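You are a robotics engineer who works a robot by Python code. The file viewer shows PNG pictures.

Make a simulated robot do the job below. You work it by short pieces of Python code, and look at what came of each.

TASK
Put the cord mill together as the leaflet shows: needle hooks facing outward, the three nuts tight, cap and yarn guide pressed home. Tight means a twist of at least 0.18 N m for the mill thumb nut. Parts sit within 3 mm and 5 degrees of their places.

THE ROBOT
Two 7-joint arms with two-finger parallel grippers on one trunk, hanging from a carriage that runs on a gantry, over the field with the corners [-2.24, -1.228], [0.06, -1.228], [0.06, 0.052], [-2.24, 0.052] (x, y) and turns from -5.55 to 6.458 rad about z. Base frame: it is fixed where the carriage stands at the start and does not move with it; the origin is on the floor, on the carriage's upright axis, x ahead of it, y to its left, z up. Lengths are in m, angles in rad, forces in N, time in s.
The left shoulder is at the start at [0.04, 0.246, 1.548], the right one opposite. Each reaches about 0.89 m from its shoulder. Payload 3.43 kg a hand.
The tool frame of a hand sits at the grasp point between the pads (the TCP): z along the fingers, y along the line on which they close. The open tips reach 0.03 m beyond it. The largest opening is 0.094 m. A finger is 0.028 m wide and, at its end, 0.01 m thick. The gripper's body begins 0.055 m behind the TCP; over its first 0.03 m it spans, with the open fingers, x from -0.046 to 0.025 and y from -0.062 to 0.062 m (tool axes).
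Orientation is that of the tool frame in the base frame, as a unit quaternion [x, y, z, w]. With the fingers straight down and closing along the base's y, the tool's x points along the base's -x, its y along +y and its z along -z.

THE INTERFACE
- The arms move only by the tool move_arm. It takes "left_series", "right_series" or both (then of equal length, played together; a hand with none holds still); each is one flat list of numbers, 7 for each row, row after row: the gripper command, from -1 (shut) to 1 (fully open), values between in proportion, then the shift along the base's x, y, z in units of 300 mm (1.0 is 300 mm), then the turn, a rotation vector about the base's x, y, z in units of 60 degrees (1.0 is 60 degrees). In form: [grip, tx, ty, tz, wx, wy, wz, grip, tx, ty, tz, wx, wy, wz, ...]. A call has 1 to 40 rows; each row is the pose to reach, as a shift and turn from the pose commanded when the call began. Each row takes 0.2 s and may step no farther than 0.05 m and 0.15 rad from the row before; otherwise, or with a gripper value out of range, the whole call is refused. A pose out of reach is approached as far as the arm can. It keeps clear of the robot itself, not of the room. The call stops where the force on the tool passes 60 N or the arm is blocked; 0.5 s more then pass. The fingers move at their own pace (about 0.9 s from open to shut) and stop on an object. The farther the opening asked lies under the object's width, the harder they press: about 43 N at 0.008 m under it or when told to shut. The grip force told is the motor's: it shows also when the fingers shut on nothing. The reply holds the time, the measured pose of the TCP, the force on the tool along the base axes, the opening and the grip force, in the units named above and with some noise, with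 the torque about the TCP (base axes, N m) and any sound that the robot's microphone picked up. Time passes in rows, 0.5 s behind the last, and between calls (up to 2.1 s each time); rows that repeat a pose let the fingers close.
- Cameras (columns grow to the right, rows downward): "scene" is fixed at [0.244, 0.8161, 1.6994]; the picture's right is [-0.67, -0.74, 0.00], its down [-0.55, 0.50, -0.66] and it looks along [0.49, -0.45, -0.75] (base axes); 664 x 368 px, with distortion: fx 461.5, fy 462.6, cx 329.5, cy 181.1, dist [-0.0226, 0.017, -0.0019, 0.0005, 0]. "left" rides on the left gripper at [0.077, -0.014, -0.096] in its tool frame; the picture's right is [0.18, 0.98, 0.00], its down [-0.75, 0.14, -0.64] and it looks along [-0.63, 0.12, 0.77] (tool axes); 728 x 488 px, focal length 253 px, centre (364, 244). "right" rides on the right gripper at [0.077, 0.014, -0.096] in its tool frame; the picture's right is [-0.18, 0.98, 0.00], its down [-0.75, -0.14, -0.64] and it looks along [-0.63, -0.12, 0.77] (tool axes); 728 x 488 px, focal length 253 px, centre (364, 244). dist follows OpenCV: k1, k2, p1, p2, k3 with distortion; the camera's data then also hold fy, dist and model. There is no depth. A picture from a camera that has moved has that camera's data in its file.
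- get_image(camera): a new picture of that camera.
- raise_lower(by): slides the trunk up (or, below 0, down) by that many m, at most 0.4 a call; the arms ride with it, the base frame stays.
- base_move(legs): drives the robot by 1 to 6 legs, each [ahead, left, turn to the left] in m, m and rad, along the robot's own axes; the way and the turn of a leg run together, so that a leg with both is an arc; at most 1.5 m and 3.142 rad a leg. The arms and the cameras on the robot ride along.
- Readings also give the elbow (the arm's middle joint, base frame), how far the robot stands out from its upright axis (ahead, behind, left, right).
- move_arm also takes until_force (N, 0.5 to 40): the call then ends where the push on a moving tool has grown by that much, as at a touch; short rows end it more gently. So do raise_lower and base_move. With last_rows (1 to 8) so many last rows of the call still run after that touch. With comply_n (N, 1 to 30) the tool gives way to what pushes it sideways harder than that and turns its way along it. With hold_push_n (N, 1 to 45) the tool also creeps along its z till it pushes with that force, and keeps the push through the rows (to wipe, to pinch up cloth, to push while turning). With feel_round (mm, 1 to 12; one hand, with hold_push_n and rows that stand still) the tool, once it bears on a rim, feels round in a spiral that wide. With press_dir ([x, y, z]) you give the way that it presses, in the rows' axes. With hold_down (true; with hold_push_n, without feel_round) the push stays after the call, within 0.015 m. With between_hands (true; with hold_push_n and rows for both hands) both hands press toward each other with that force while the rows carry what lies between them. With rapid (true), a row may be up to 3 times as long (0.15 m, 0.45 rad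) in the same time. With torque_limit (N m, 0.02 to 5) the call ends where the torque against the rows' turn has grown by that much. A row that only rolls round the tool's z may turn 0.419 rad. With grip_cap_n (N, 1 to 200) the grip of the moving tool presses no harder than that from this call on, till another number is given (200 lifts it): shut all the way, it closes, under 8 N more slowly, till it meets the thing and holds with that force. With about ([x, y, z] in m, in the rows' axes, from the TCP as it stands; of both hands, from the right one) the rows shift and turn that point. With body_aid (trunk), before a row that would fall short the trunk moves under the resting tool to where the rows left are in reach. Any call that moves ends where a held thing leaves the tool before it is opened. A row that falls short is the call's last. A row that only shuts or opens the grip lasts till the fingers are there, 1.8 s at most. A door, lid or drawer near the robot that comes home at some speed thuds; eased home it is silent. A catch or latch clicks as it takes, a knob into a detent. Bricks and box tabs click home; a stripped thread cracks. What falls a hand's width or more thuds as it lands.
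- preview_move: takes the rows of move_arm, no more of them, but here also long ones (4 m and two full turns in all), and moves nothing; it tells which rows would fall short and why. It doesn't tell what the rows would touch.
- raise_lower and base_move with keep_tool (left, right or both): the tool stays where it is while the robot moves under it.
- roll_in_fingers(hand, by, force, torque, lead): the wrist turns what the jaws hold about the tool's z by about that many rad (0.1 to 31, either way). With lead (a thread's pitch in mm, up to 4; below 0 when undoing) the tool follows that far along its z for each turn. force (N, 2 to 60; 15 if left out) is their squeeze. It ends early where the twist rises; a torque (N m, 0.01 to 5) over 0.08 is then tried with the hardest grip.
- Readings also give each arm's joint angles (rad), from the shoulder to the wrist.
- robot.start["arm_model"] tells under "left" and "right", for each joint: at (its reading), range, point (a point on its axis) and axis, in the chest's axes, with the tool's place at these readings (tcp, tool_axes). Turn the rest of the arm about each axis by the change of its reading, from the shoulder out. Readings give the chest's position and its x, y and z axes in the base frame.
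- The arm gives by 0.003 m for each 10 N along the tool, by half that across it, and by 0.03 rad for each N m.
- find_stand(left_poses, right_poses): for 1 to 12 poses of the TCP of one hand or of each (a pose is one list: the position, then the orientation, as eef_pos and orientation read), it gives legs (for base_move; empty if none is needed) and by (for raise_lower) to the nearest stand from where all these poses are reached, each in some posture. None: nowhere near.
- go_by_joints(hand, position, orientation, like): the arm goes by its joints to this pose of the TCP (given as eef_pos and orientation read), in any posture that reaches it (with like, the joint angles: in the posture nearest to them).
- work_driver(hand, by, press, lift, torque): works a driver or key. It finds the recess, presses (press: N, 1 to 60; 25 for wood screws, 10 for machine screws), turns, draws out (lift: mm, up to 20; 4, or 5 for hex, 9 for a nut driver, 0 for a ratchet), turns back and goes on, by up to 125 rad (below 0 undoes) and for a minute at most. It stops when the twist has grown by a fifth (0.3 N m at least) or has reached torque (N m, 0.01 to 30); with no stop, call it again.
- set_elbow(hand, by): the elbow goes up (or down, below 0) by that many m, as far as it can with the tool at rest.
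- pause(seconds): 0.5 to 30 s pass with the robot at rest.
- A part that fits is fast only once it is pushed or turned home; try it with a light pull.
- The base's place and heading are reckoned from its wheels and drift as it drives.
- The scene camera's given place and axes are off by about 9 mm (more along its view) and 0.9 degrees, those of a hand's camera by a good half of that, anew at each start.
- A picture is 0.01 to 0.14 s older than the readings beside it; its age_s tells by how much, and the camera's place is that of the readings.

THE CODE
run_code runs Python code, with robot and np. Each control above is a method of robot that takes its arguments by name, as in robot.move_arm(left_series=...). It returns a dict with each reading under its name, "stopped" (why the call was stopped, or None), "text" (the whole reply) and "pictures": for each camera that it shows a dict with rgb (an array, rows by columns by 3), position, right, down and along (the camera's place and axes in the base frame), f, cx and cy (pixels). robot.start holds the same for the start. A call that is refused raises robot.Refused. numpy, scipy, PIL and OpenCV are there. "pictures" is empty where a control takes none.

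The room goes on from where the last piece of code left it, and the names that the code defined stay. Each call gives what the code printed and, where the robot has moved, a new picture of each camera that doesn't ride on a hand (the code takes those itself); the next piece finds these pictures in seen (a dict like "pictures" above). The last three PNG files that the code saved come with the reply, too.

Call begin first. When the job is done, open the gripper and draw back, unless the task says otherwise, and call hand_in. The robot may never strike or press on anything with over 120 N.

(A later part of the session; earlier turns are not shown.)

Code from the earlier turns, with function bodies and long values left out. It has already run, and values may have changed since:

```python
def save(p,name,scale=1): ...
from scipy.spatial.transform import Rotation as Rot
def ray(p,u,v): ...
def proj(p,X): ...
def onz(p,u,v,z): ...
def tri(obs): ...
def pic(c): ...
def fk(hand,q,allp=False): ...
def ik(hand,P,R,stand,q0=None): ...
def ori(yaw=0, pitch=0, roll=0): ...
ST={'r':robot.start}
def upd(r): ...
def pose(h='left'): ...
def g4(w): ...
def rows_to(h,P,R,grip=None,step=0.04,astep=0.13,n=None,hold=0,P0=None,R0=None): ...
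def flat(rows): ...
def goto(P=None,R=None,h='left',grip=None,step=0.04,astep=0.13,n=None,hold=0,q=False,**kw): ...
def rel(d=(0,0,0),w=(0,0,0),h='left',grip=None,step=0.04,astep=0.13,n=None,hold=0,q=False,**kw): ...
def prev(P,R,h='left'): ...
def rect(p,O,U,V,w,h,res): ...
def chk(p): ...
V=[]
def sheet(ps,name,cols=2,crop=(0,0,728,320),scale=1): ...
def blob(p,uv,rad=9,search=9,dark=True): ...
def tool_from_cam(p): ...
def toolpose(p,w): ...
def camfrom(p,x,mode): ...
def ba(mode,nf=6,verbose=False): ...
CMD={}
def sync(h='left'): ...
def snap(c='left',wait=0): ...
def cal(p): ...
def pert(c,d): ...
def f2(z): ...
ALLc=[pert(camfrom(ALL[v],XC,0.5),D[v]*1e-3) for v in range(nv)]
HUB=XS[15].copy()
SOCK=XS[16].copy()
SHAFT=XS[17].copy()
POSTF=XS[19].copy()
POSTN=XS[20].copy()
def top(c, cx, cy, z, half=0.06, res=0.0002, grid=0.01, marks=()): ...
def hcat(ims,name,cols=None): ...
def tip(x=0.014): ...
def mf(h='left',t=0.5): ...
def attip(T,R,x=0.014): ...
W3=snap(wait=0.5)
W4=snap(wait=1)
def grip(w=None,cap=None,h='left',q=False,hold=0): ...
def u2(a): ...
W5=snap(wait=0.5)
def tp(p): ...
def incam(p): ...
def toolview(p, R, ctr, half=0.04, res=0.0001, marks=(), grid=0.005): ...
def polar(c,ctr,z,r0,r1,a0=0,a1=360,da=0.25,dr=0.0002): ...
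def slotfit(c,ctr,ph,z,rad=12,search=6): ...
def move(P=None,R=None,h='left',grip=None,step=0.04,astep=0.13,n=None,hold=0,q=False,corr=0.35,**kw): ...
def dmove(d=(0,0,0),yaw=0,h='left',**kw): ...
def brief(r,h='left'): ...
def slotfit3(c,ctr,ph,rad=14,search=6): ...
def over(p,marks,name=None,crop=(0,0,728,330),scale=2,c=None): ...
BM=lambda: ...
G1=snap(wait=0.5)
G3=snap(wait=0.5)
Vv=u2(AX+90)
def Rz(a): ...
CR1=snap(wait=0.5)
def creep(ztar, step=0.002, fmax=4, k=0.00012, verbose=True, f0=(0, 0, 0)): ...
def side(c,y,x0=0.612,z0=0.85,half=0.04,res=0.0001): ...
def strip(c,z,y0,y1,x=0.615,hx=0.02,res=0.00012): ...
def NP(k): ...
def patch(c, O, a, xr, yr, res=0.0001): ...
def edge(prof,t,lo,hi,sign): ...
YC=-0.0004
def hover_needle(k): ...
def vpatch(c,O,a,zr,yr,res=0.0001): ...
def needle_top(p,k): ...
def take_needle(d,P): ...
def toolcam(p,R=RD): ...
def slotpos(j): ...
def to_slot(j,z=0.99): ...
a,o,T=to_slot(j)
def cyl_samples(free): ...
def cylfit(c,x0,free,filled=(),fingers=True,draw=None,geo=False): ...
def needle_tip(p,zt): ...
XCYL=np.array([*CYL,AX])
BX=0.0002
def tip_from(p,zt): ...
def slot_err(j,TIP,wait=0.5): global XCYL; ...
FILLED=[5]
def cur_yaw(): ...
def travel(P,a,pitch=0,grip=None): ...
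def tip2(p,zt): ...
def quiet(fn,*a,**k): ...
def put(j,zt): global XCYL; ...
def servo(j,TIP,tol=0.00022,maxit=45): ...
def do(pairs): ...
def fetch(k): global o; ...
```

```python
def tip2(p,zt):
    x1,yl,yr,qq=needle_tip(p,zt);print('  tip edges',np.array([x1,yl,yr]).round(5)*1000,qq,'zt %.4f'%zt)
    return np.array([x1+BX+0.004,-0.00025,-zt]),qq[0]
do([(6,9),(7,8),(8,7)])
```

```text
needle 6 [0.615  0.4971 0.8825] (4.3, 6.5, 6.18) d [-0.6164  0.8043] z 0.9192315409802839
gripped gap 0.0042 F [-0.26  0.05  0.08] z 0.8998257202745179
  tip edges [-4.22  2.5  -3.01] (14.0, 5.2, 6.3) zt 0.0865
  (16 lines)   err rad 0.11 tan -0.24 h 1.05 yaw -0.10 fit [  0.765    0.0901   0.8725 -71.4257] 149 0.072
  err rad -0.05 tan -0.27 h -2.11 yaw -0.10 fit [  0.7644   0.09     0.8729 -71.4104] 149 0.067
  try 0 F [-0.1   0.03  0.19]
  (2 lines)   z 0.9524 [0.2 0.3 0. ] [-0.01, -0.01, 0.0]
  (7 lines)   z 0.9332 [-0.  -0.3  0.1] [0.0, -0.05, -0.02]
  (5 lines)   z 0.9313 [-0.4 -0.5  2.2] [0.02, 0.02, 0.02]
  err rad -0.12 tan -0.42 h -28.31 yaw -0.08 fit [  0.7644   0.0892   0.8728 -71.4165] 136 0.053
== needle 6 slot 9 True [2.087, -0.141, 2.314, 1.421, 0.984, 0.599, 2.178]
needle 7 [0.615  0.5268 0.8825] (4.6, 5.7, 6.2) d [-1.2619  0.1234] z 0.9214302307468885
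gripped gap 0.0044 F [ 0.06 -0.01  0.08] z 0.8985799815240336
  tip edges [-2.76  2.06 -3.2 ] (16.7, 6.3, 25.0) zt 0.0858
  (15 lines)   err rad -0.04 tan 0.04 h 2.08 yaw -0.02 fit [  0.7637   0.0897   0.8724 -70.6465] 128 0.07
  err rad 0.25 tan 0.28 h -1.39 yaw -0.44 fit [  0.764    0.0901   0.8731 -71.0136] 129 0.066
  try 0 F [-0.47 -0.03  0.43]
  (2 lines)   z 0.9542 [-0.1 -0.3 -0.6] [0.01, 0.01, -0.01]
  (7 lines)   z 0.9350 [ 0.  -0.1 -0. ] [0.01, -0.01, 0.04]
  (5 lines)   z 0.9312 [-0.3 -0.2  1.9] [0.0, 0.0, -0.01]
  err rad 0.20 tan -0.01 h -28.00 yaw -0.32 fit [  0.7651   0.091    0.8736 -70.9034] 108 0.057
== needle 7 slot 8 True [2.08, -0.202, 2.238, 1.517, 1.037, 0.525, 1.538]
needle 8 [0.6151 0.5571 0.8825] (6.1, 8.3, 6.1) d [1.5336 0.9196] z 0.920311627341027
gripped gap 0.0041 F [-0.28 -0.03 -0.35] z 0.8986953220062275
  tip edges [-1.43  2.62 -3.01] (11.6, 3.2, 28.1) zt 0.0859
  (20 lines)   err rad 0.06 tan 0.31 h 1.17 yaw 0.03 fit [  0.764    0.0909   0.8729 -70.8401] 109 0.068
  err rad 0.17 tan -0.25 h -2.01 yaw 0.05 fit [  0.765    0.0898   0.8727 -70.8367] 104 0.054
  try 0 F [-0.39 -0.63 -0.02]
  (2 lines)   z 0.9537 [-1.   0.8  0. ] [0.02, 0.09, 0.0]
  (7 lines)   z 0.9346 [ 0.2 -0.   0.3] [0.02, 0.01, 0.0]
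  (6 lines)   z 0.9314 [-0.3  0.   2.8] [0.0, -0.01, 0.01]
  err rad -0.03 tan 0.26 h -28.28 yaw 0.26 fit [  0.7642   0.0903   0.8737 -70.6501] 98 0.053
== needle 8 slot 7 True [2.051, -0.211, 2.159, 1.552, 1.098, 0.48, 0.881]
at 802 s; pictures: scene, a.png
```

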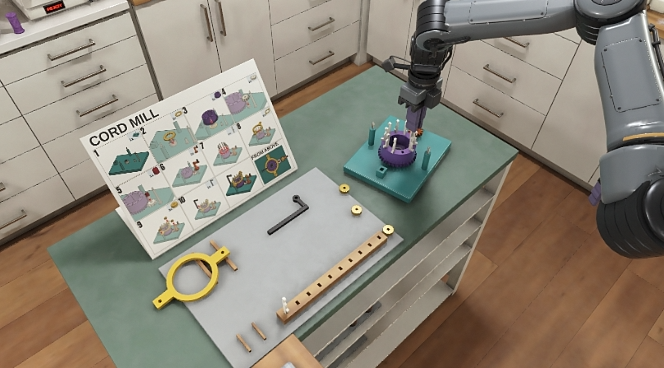

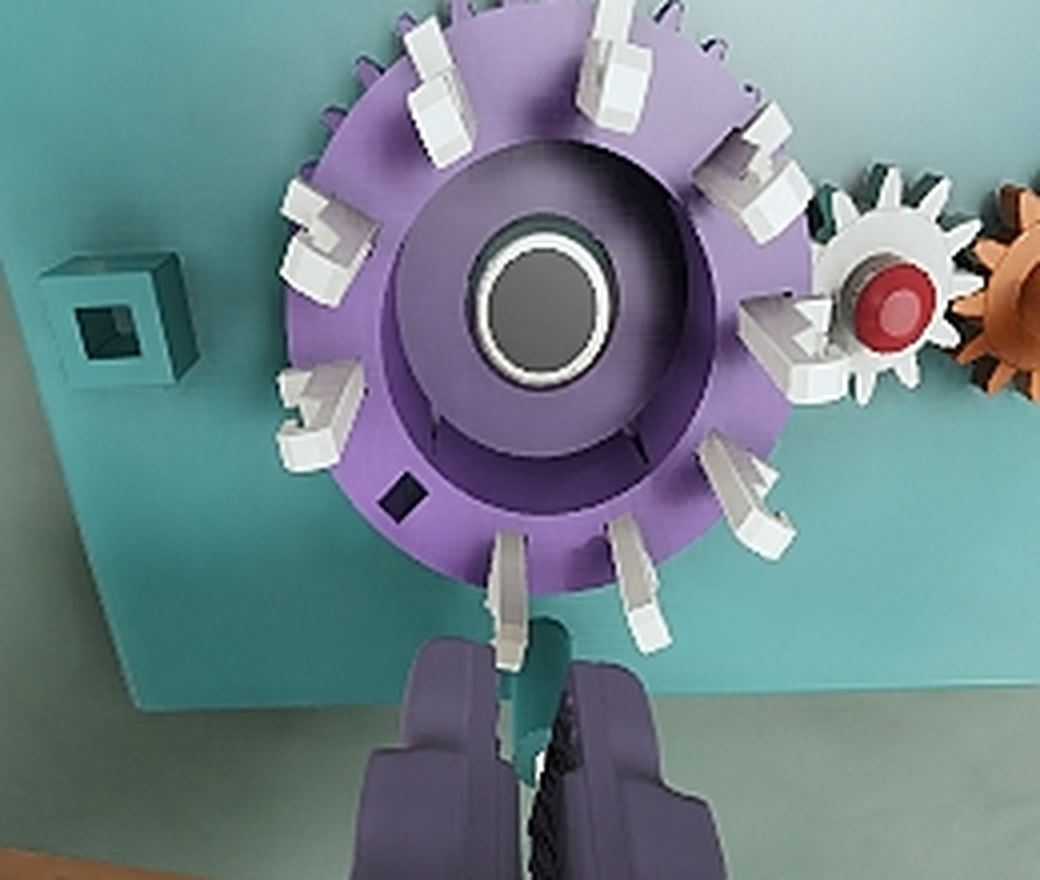

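```python
k=snap();x,n,e=cylfit(cal(k),XCYL,[6],FILLED);print(x,n,e);XCYL[3]=x[3]
_cylfit=cylfit
def cylfit_fixed(c,x0,free,filled=(),**kw):
    x,n,e=_cylfit(c,x0,[],filled,**kw);x[3]=x0[3];return x,n,e
print(cylfit_fixed(cal(k),XCYL,[6],FILLED))
cylfit=cylfit_fixed
do([(9,6)])
cylfit=_cylfit
```

```text
[  0.7643   0.09     0.8724 -70.6863] 116 0.059
(array([  0.7642,   0.09  ,   0.8721, -70.6863]), 97, 0.064)
needle 9 [0.6151 0.586  0.8825] (5.9, 4.6, 6.2) d [-0.8222  1.2017] z 0.9196217560679237
gripped gap 0.0044 F [ 0.42 -0.33 -0.31] z 0.8980200740805291
  tip edges [-4.03  2.5  -3.21] (13.3, 8.9, 3.7) zt 0.0856
  (15 lines)   err rad -0.30 tan 0.19 h 2.36 yaw -0.12 fit [  0.7645   0.0906   0.8733 -70.6863] 93 0.06
  err rad -0.32 tan 0.29 h -1.53 yaw -0.12 fit [  0.7653   0.0911   0.8733 -70.6863] 98 0.08
  try 0 F [ 0.24  0.13 -0.3 ]
  (2 lines)   z 0.9543 [-0.2 -0.2 -0. ] [0.0, -0.02, 0.02]
  (7 lines)   z 0.9350 [ 0.1 -0.3  0.5] [0.01, 0.0, -0.01]
  (6 lines)   z 0.9296 [-0.4 -0.6  3.8] [-0.07, 0.04, -0.01]
  err rad 0.34 tan 0.32 h -28.30 yaw -0.22 fit [  0.7643   0.0907   0.8727 -70.6863] 81 0.048
== needle 9 slot 6 True [1.995, -0.201, 2.061, 1.545, 1.178, 0.422, 0.246]
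at 851 s; pictures: scene, a.png
```

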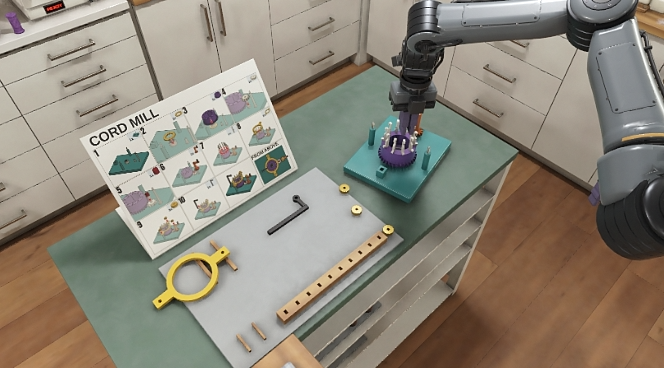

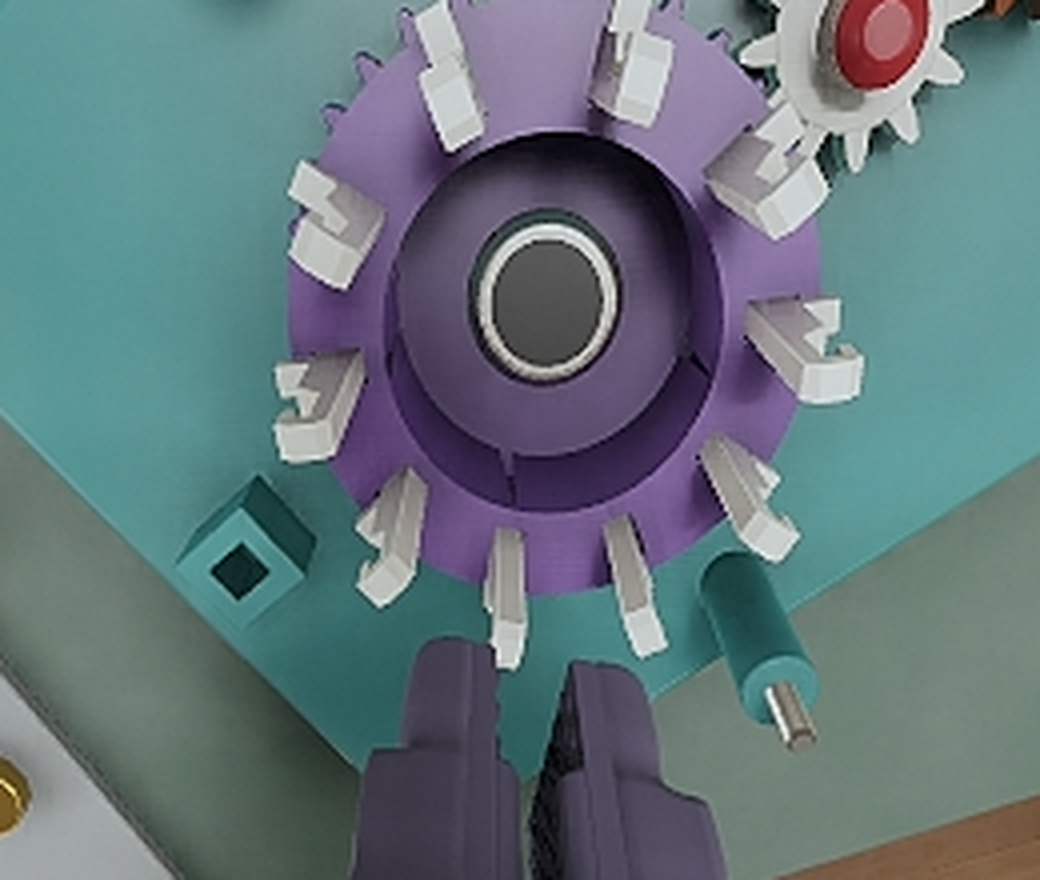

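```python
r=dmove([0,0,0.03],q=True)
r=travel([0.74,0.45,0.97],92,pitch=15,grip=g4(0.04))
r=upd(robot.raise_lower(by=-0.09,keep_tool='left'));sync();sync('right');print(r['chest position'])
for pt in (10,14,18):
    print(pt);prev(attip([0.816,0.597,0.8185],ori(91,pt)),ori(91,pt))
r=move([0.79,0.585,0.93],ori(91,15));RG1=snap(wait=0.5)
r=move([0.812,0.595,0.885],ori(91,15));RG2=snap(wait=0.5);print(r['left_joint angles'])
save(RG1,'a.png',2);save(RG2,'b.png',2)
```

```text
[0.0594, 0.0495, 1.1061]
10
every row is in reach
14
every row is in reach
18
every row is in reach
left P [0.7911 0.5844 0.9296] ypr [90.9 14.7  0.3] F [-0.5, 0.5, -0.3] T [0.0, -0.02, -0.03] gap 0.0408 gf 0.0 
left P [0.8104 0.5969 0.8842] ypr [91.  14.8  0.2] F [-0.2, -0.1, 0.0] T [-0.01, 0.01, -0.02] gap 0.0408 gf 0.1 
[1.927, 0.974, 2.08, 0.52, 0.967, 0.923, -1.189]
at 859 s; pictures: scene, a.png, b.png
```

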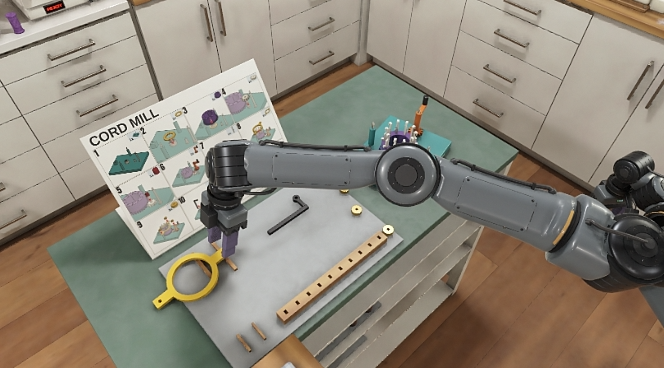

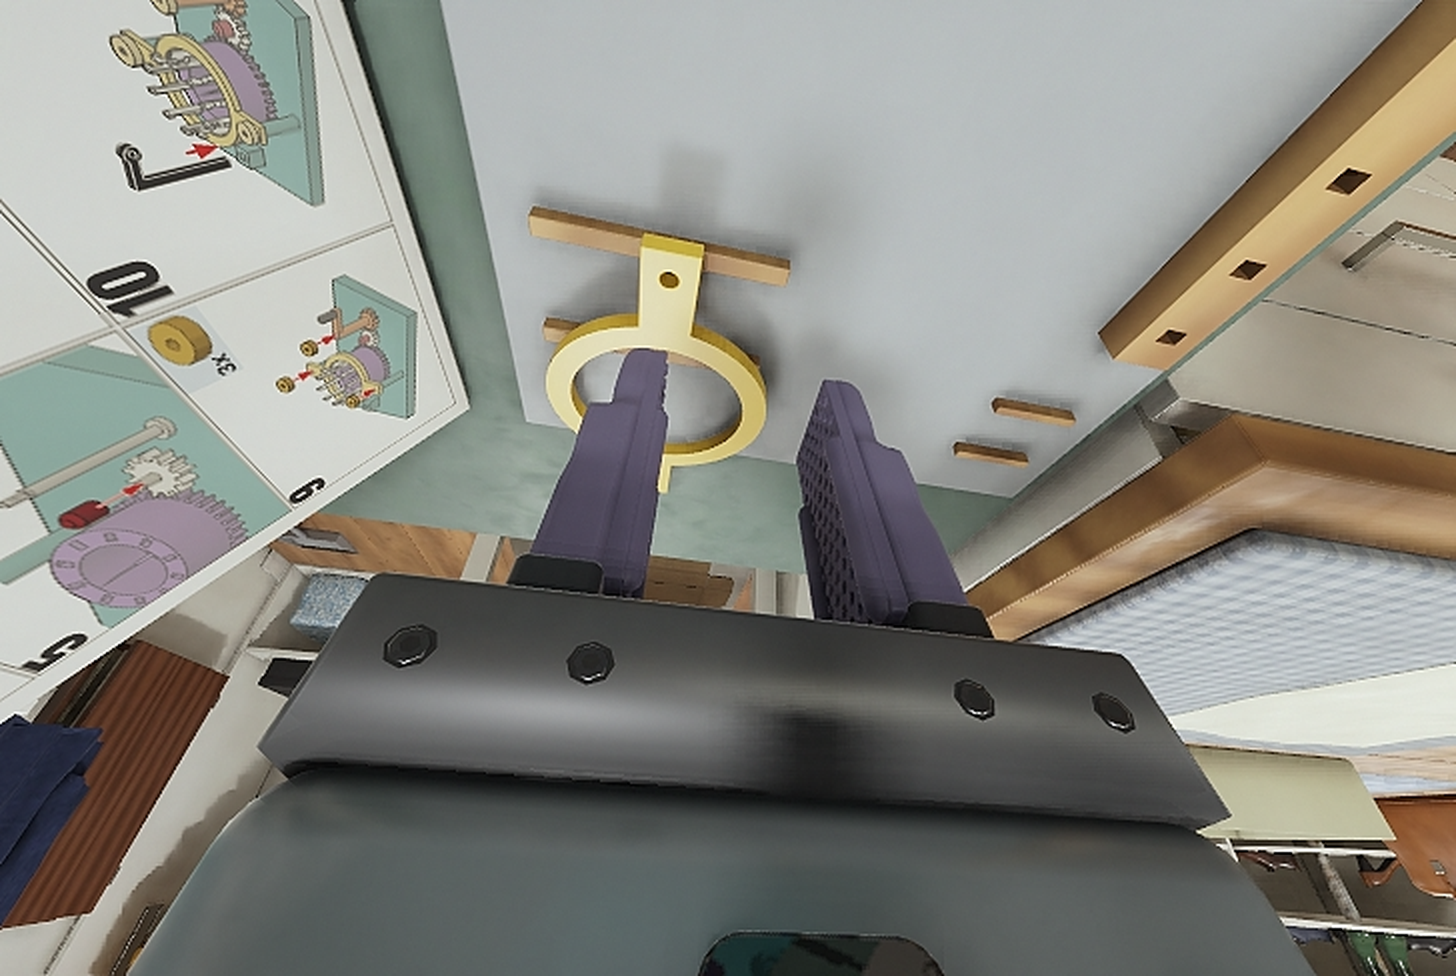

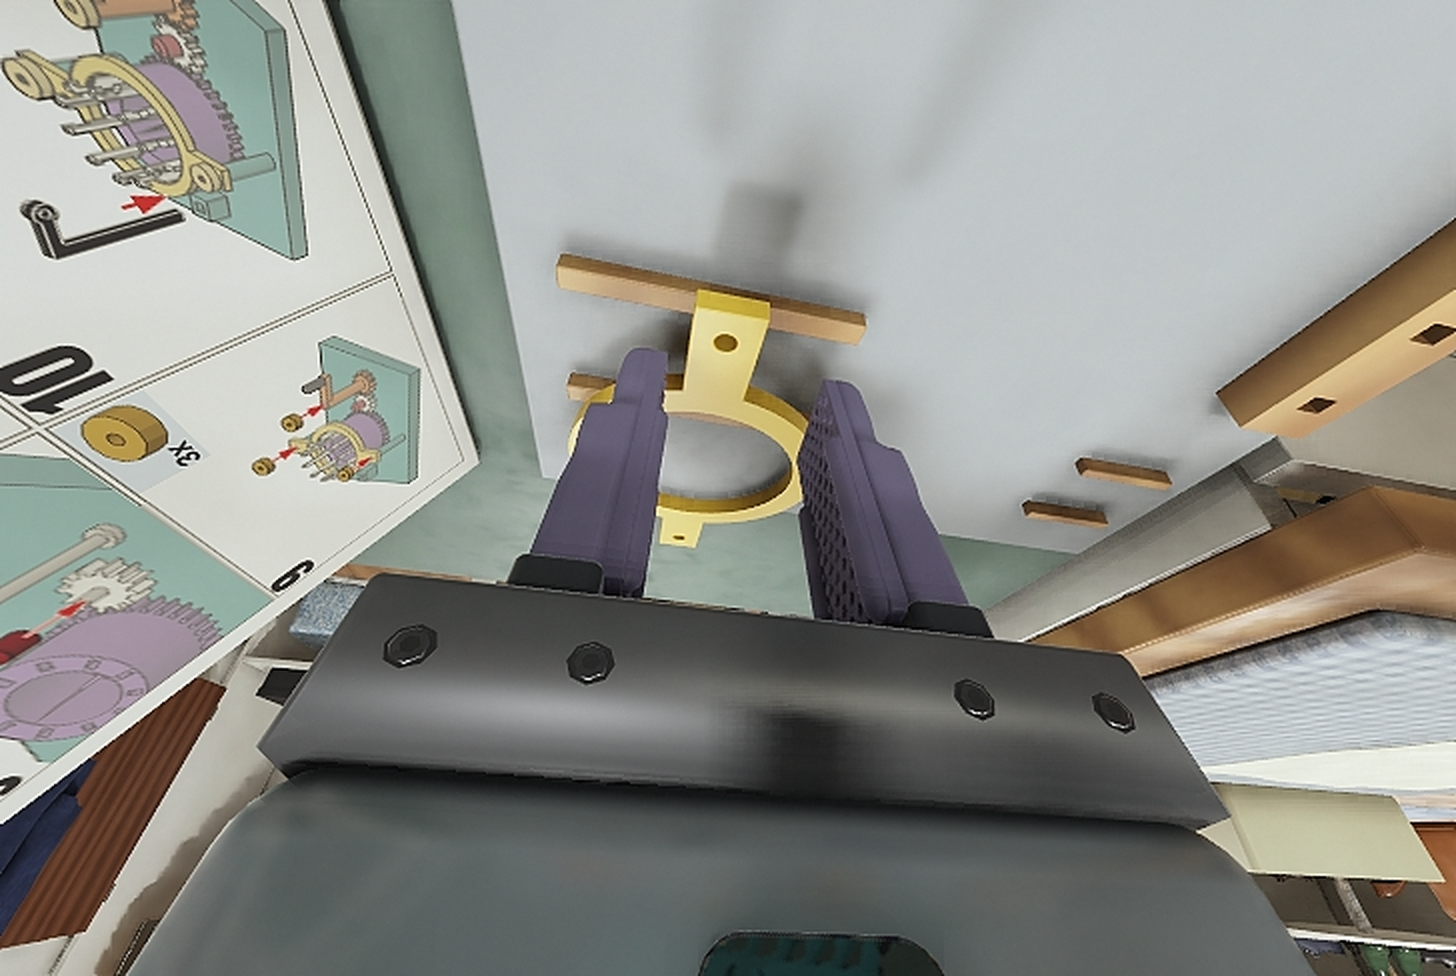

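```python
g1,g2=cal(RG1),cal(RG2)
h_=lambda u,v:(u/2-.25,v/2-.25)
NH,e=tri([(g1,*h_(668,280)),(g2,*h_(725,343)),(cal(G1),*h_(364,449)),(cal(G3),*h_(348,430)),(ALLc[2],*h_(424,196)),(cal(CR1),*h_(1126,495))]);print('near',NH,e)
FH,e=tri([(g2,*h_(679,537)),(cal(W4),*h_(433,487)),(cal(W5),*h_(423,444)),(ALLc[2],*h_(715,408)),(cal(W3),*h_(650,382)),(ALLc[0],*h_(1138,482))]);print('far',FH,e)
dv=FH-NH;print(np.linalg.norm(dv),np.degrees(np.arctan2(dv[1],dv[0])),np.degrees(np.arcsin(dv[2]/np.linalg.norm(dv))))
print('stick end',tri([(g1,*h_(790,285)),(g2,*h_(862,345)),(cal(G3),*h_(471,350))]))
def ringmodel(N,F,th=0.008,ri=0.046,ro=0.057,w=0.011,L=0.092,rh=0.0034):
    ex=(F-N)/np.linalg.norm(F-N);ey=np.cross([0,0,1],ex);ey/=np.linalg.norm(ey);ez=np.cross(ex,ey);C=(N+F)/2
    circ=lambda c,r:np.array([c+r*(np.cos(a)*ex+np.sin(a)*ey) for a in np.linspace(0,2*np.pi,60)])
    M=[circ(C,ri),circ(C,ro),circ(C-0.08*ex,rh),circ(C+0.08*ex,rh)]
    for s in (-1,1): M.append(np.array([C+s*x*ex+y*ey for x,y in [(0.056,w),(L,w),(L,-w),(0.056,-w)]]))
    M.append(np.array([C-L*ex+y*ey-z*ez for y,z in [(w,0),(w,th),(-w,th),(-w,0)]]))
    return M
hcat([over(RG2,ringmodel(NH,FH),crop=(270,120,440,290),scale=4),over(G3,ringmodel(NH,FH),crop=(130,150,300,320),scale=4),over(V[2],ringmodel(NH,FH),crop=(180,50,380,230),scale=3.4,c=ALLc[2]),over(W5,ringmodel(NH,FH),crop=(0,20,250,250),scale=2.7)],'a.png',2)
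```

```text
near [0.8158 0.6032 0.8306] [0.0007, 0.0004, 0.0001, 0.0007, 0.0002, 0.0004]
far [0.8138 0.7621 0.8124] [0.0006, 0.001, 0.0006, 0.0008, 0.0005, 0.0004]
0.16003826018781983 90.70279273642535 -6.5513095459354505
stick end (array([0.769 , 0.6048, 0.8169]), [0.0009, 0.0004, 0.0005])
at 859 s; pictures: a.png
```

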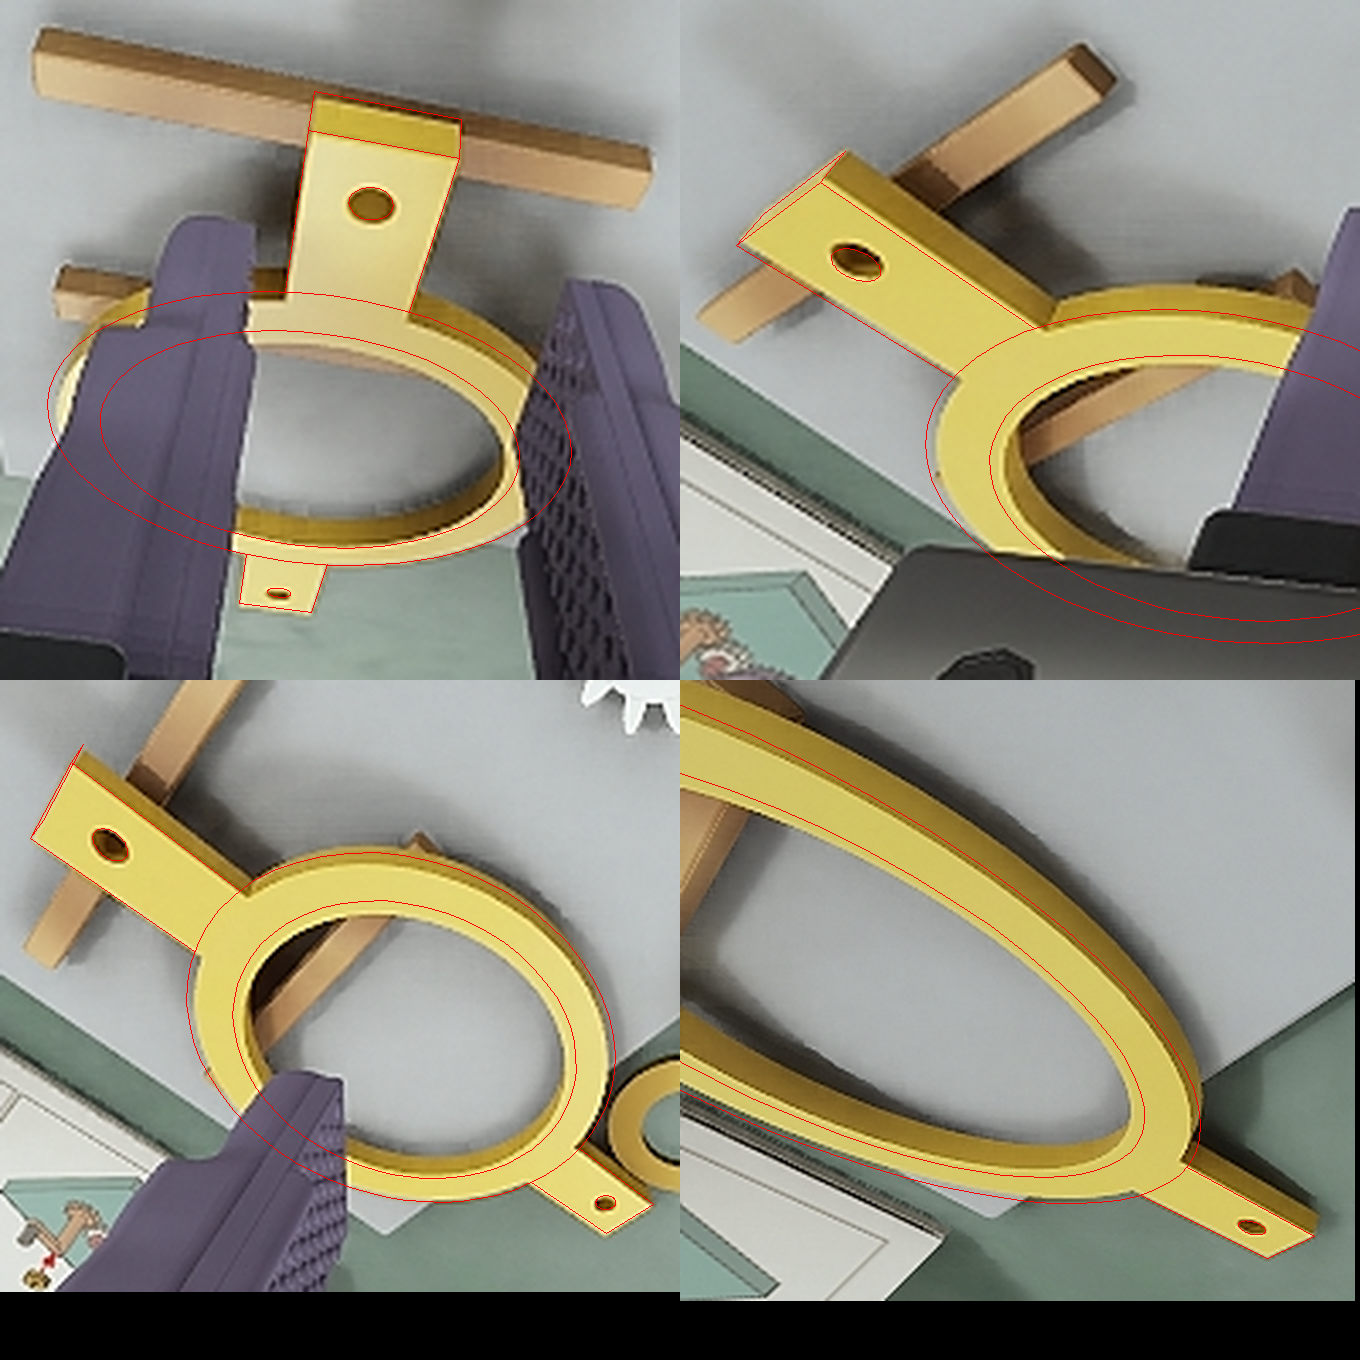

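```python
o=ori(90.7,10)
Tt=np.array([0.8159,0.594,0.8198])-o@np.array([0,YC,0])
r=move(attip(Tt+[0,0,0.018],o),o,grip=g4(0.031),q=True,step=0.015)
k=snap(wait=0.5);c=cal(k);P,R=tp(k);b=blob(c,proj(c,NH),rad=10,search=6);X=onz(c,*b,NH[2]);print(X-NH,P-attip(Tt+[0,0,0.018],o))
d=(X-NH)+attip(Tt,o)-P;print(d)
r=dmove(d,step=0.003,until_force=3);print(tip())
r=grip(None,cap=45);print(mf());RG3=snap()
r=dmove([0,0,0.03],step=0.005);print(mf())
o=ori(90.7,16.55)
r=move(CMD['left'][0]+[0,-0.01,0.02],o,astep=0.03)
RG4=snap(wait=0.5)
P,R=tp(RG3);NHt=R.T@(NH+(X-NH)*0-P);FHt=R.T@(FH-P);print(NHt,FHt)
RM=lambda N,F:ringmodel(N,F,th=0.007,ri=0.0428,ro=0.055,rh=0.0033)
P4,R4=tp(RG4)
hcat([over(RG3,RM(NH,FH),crop=(270,140,450,320),scale=4),over(RG4,RM(P4+R4@NHt,P4+R4@FHt),crop=(270,140,450,320),scale=4)],'a.png')
```

```text
[-0.0006  0.0002  0.    ] [-0.001  -0.      0.0004]
[ 0.0004  0.0002 -0.0184]
left P [0.8156 0.6033 0.8519] ypr [91.  10.1 -0.1] F [-1.3, 0.1, 0.9] T [-0.03, 0.01, -0.01] gap 0.0315 gf 0.1 
[0.8158 0.5948 0.8199]
left P [0.8157 0.6032 0.8518] ypr [91.  10.1 -0.1] F [0.7, -0.6, -0.7] T [-0.01, -0.03, -0.03] gap 0.0207 gf 42.9 
[0.21 0.29 0.12]
left P [0.8157 0.6015 0.8814] ypr [91.   9.9 -0.1] F [0.0, 0.2, 0.5] T [-0.04, -0.01, 0.02] gap 0.0207 gf 43.0 
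[ 0.39  0.04 -0.32]
left P [0.8154 0.591  0.9017] ypr [90.8 16.5 -0.2] F [-0.3, 0.1, -0.1] T [-0.02, 0.02, -0.03] gap 0.0207 gf 42.7 
[ 0.0028 -0.0004  0.0212] [-0.1506 -0.001   0.067 ]
at 868 s; pictures: scene, a.png
```

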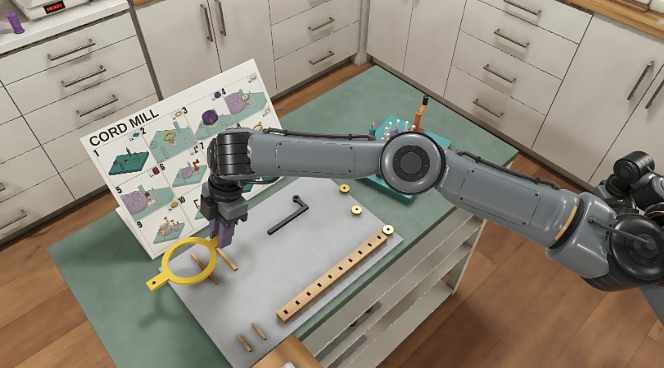

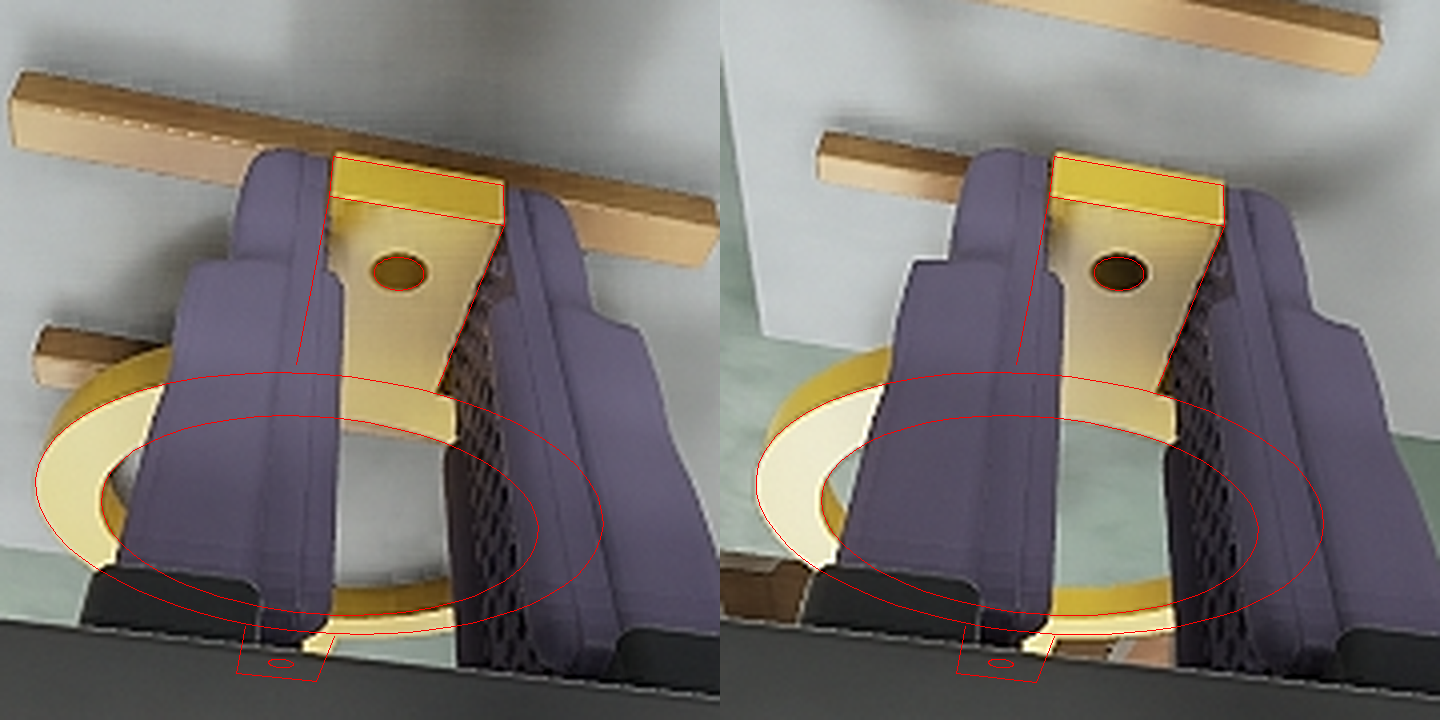

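```python
r=move([0.76,0.45,0.985],ori(80,16.55),step=0.02,astep=0.05)
dvt=FHt-NHt
def ring_ori(yaw):
    R=ori(yaw,16.55);v=R@dvt
    # level and aim the hole line
    ax=np.cross(v,u2(yaw));ang=np.arcsin(np.linalg.norm(ax)/np.linalg.norm(v));return Rot.from_rotvec(ax/np.linalg.norm(ax)*ang).as_matrix()@R
o=ring_ori(13.5);print(o@dvt,o@NHt)
POSTN[2]=POSTF[2]=0.8995
PN=np.array([0.7645,0.0901,0])-0.08*Vv;PF=PN+0.16*Vv;print(PN,PF,POSTN,POSTF)
T=PN-o@NHt
prev([T[0],T[1],0.985],o);prev([T[0],T[1],0.908],o)
for zc in (1.106,1.19,1.28): print(ik('left',[T[0],T[1],0.908],o,(0.06,0.05,-0.604,zc),ST['r']['left_joint angles']))
```

```text
left P [0.7593 0.4494 0.9843] ypr [80.3 16.7 -0.3] F [0.5, -0.4, -0.5] T [-0.04, 0.0, -0.02] gap 0.0207 gf 42.8 
[ 0.1556  0.0374 -0.    ] [ 0.0034  0.0004 -0.0212]
[0.6867 0.0714 0.    ] [0.8423 0.1088 0.    ] [0.6865 0.0712 0.8995] [0.8417 0.1085 0.8995]
left hand would fall short: row 10 (row 10: the arm would meet the robot's body; short by 0.018 m and 0.052 rad; another posture of the arm reaches the last pose; with body_aid the robot looks for a place from which the rows are in reach)
every row is in reach
(array([ 2.3899, -0.3714,  2.5277,  1.9763,  0.5086,  0.3105, -2.2586]), np.float64(9.271749643810933e-07), np.float64(7.660300284920833e-06), array([0.3689, 0.0069, 1.3239]))
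(array([ 2.1743, -0.3714,  2.521 ,  1.9354,  0.4992,  0.1377, -2.1987]), np.float64(8.596937834826246e-07), np.float64(7.132711772168942e-06), array([ 0.4028, -0.0163,  1.3519]))
(array([ 1.9236, -0.3714,  2.4947,  1.8268,  0.486 , -0.0043, -2.103 ]), np.float64(8.059024003213026e-07), np.float64(6.793542672754244e-06), array([ 0.4291, -0.0337,  1.368 ]))
at 870 s; pictures: scene
```

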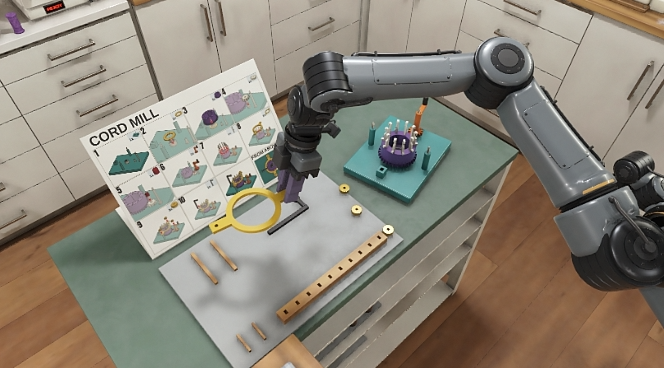

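```python
o2=ring_ori(193.5);T2=PF-o2@NHt
for z in (0.985,0.908):
    prev([T2[0],T2[1],z],o2)
    for zc in (1.106,1.19): print(z,zc,ik('left',[T2[0],T2[1],z],o2,(0.06,0.05,-0.604,zc),ST['r']['left_joint angles']))
for zc in (1.19,1.3,1.36): print(zc,ik('left',[T[0],T[1],0.985],o,(0.06,0.05,-0.604,zc),ST['r']['left_joint angles']))
print(ST['r']['left_joint angles'])
```

```text
left hand would fall short: row 11, 12, 13, 14, 15, 16 (row 11: joint 3 at its end (1 is at the shoulder); short by 0.009 m and 0.052 rad; the last pose is in reach with the trunk moved by 0.05 m; with body_aid the robot looks for a place from which the rows are in reach)
0.985 1.106 (array([2.0588, 0.3758, 2.5356, 0.7077, 1.3638, 1.1226, 1.534 ]), np.float64(0.021833133886860416), np.float64(0.17071044125064735), array([0.5471, 0.1842, 1.228 ]))
0.985 1.19 (array([1.8767, 0.3958, 2.5356, 0.6169, 1.3502, 1.0208, 1.5229]), np.float64(0.017700675792730654), np.float64(0.1338315261201461), array([0.5626, 0.1809, 1.2575]))
left hand would fall short: row 12, 13, 14, 15, 16 (row 12: joint 3 at its end (1 is at the shoulder); short by 0.024 m and 0.122 rad; another posture of the arm reaches the last pose; with body_aid the robot looks for a place from which the rows are in reach)
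0.908 1.106 (array([1.8918, 0.3946, 2.5356, 0.6244, 1.3533, 1.0297, 1.525 ]), np.float64(0.017906097205804244), np.float64(0.13578744349671507), array([0.5617, 0.1811, 1.1781]))
0.908 1.19 (array([1.7122, 0.4038, 2.5356, 0.5361, 1.2971, 0.9187, 1.4923]), np.float64(0.01723101124663539), np.float64(0.12582597383496322), array([0.5688, 0.1796, 1.2075]))
1.19 (array([ 2.373 , -0.3714,  2.5277,  1.9752,  0.5077,  0.2949, -2.2547]), np.float64(9.206226115384348e-07), np.float64(7.604882664307935e-06), array([0.3719, 0.0048, 1.4038]))
1.3 (array([ 2.0842, -0.3714,  2.5141,  1.9033,  0.4951,  0.0799, -2.1674]), np.float64(8.383851282371155e-07), np.float64(6.989020783904529e-06), array([ 0.414 , -0.0238,  1.4362]))
1.36 (array([ 1.915 , -0.3714,  2.4934,  1.8221,  0.4855, -0.0081, -2.0992]), np.float64(8.042917675846764e-07), np.float64(6.784533890305996e-06), array([ 0.4297, -0.0341,  1.4453]))
[1.995, 0.269, 1.588, 1.377, 1.206, 0.503, -1.361]
at 870 s; pictures: scene
```

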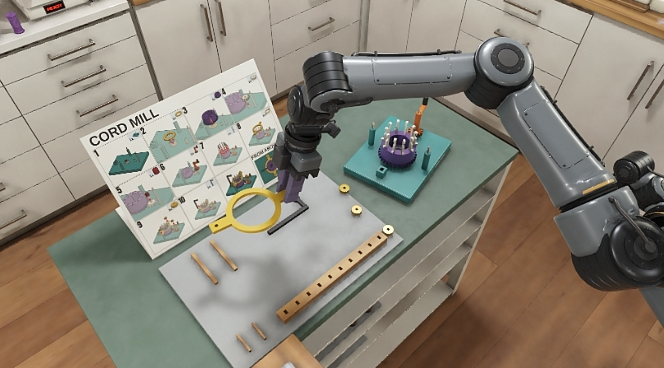

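```python
print(ik('left',[T[0],T[1],0.908],o,(0.06,-0.08,-0.604,1.22),ST['r']['left_joint angles']))
r=upd(robot.raise_lower(by=0.11,keep_tool='left'))
r=upd(robot.base_move(legs=[[0.0738,-0.107,0]]));sync();sync('right');brief(r);print(r['robot x, y, heading'],r['chest position'])
prev([T[0],T[1],0.985],o)
```

```text
(array([ 1.7005, -0.3714,  1.9018,  1.9799,  1.0473, -0.195 , -2.2946]), np.float64(5.964469822779317e-07), np.float64(4.866242169372311e-06), array([ 0.446 , -0.1632,  1.2521]))
left P [0.76   0.3189 0.9841] ypr [79.5 16.4 -0.2] F [-0.5, 0.0, -0.5] T [-0.03, 0.01, -0.01] gap 0.0207 gf 43.2 
[0.0587, -0.0827, -0.604] [0.0588, -0.0828, 1.2141]
every row is in reach
at 874 s; pictures: scene
```

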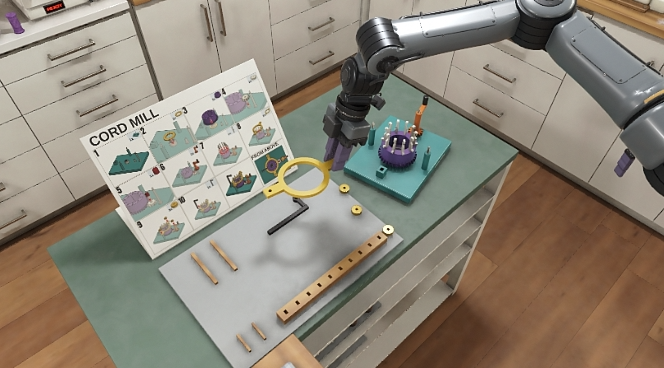

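```python
r=move([0.72,0.18,1.0],ring_ori(40),step=0.025,astep=0.08,q=True)
r=move([T[0],T[1],1.0],o,step=0.025,astep=0.08);print(r['left_joint angles'])
RG5=snap(wait=0.5)
BM2=lambda:[[*HUB,0.0105],[*SOCK,0.002],[*SHAFT,0.002],[*PF[:2],0.8995,0.002],[*PN[:2],0.8995,0.002],[*PN[:2],0.880,0.008],[*PF[:2],0.880,0.008]]
over(RG5,BM2(),'a.png',crop=(180,20,560,310),scale=3.5)
```

```text
left P [0.6827 0.0722 0.9997] ypr [13.9 16.8 -0.1] F [0.2, -0.7, 0.0] T [-0.01, 0.03, 0.0] gap 0.0207 gf 42.5 
[1.817, -0.403, 1.714, 2.037, 1.223, -0.024, -2.368]
at 878 s; pictures: scene, a.png
```

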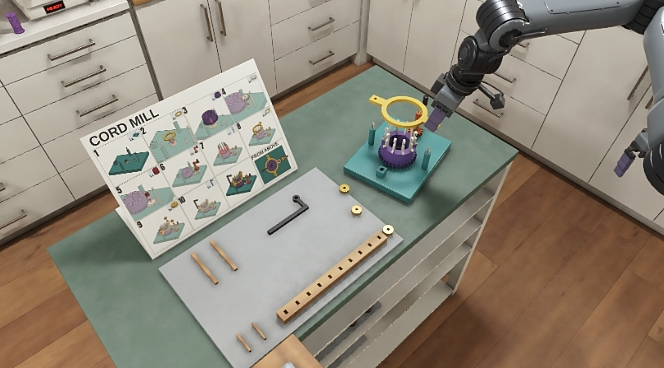

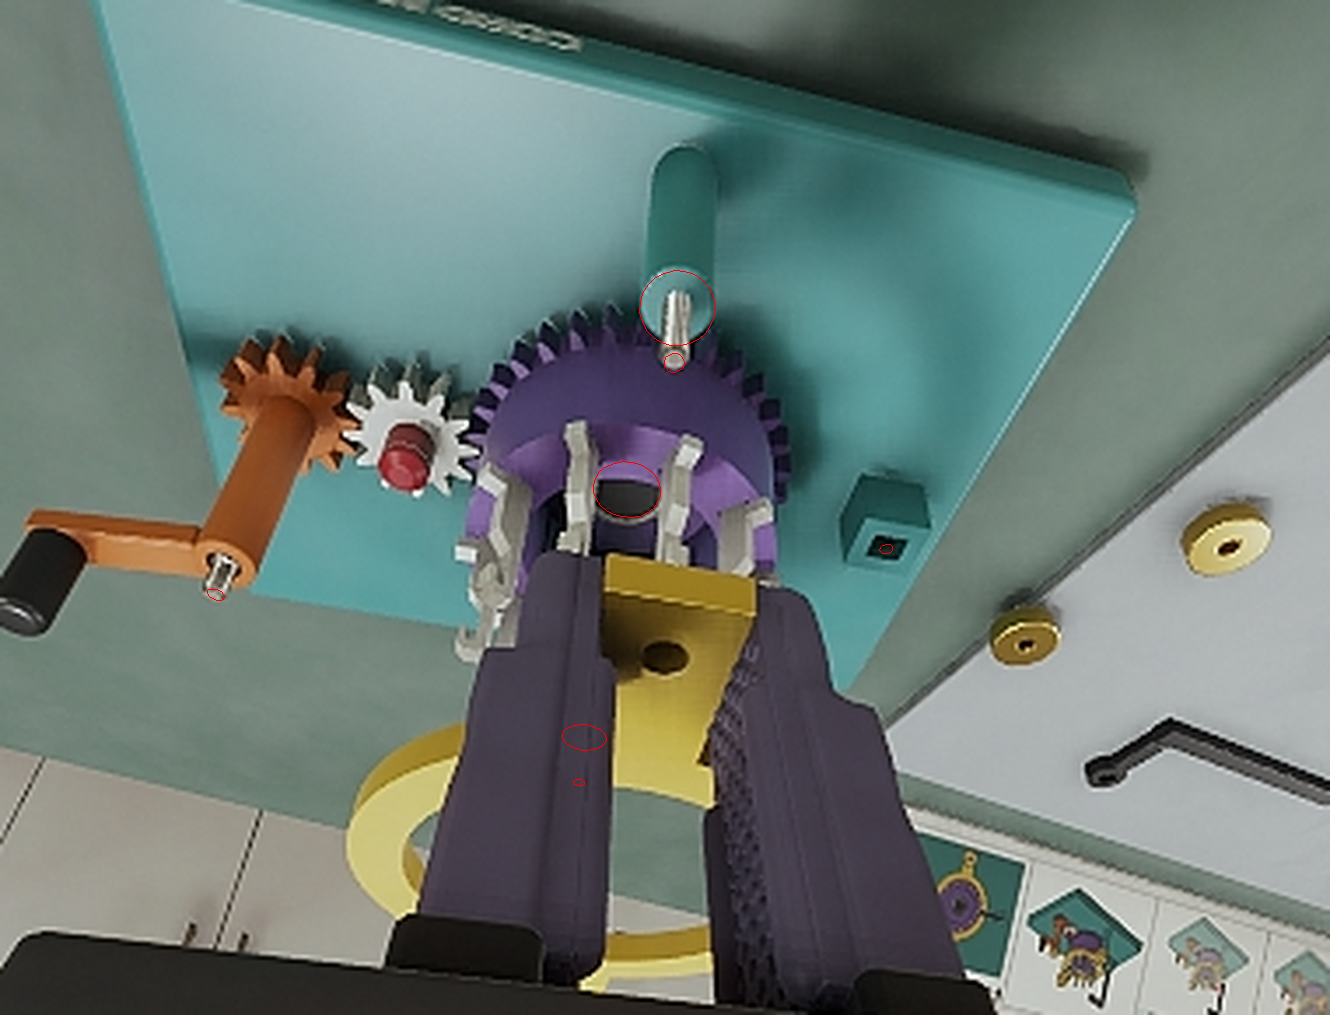

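```python
r=upd(robot.set_elbow(hand='left',by=0.05));sync();print(r['left_joint angles'],r['left_elbow']);brief(r)
r=move([T[0],T[1],0.97],o,step=0.01,q=True)
r=move([T[0],T[1],0.950],o,step=0.005);print(r['left_joint angles'])
def ring_check(name='a.png'):
    k=snap(wait=0.5);c=cal(k);P,R=tp(k);N=P+R@NHt;F_=P+R@FHt
    print('near-PN',(N-PN)[:2]*1000,'far-PF',(F_-PF)[:2]*1000,'z',N[2],F_[2])
    ims=[top(c,PN[0],PN[1],0.880,half=0.015,res=0.00008,grid=0.005,marks=[(PN[0],PN[1],0.008),(PN[0],PN[1],0.003)]),top(c,PN[0],PN[1],0.8995,half=0.015,res=0.00008,grid=0.005,marks=[(PN[0],PN[1],0.002)]),top(c,SOCK[0],SOCK[1],SOCK[2],half=0.015,res=0.00008,grid=0.005,marks=[(SOCK[0],SOCK[1],0.004)]),top(c,SHAFT[0],SHAFT[1],0.8985,half=0.015,res=0.00008,grid=0.005,marks=[(SHAFT[0],SHAFT[1],0.008)])]
    hcat(ims,name);over(k,RM(N,F_)+BM2(),'b.png',crop=(200,90,540,320),scale=4)
    return k,N,F_
k,N,F_=ring_check()
```

```text
[2.007, -0.365, 1.925, 2.059, 1.014, 0.054, -2.424] [0.4261, -0.151, 1.3424]
left P [0.6822 0.0719 0.9991] ypr [13.9 16.8 -0.1] F [0.7, 0.3, -1.3] T [0.01, 0.01, -0.01] gap 0.0207 gf 43.6 
left P [0.6835 0.0698 0.9505] ypr [13.4 16.6  0.1] F [-0.9, 0.0, -0.2] T [0.02, 0.03, -0.01] gap 0.0207 gf 43.0 
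[1.925, -0.34, 1.991, 2.039, 0.962, -0.045, -2.402]
near-PN [-0.3114 -1.2983] far-PF [-0.1172 -1.9493] z 0.9297816535139408 0.9297819391246118
at 882 s; pictures: scene, a.png, b.png
```

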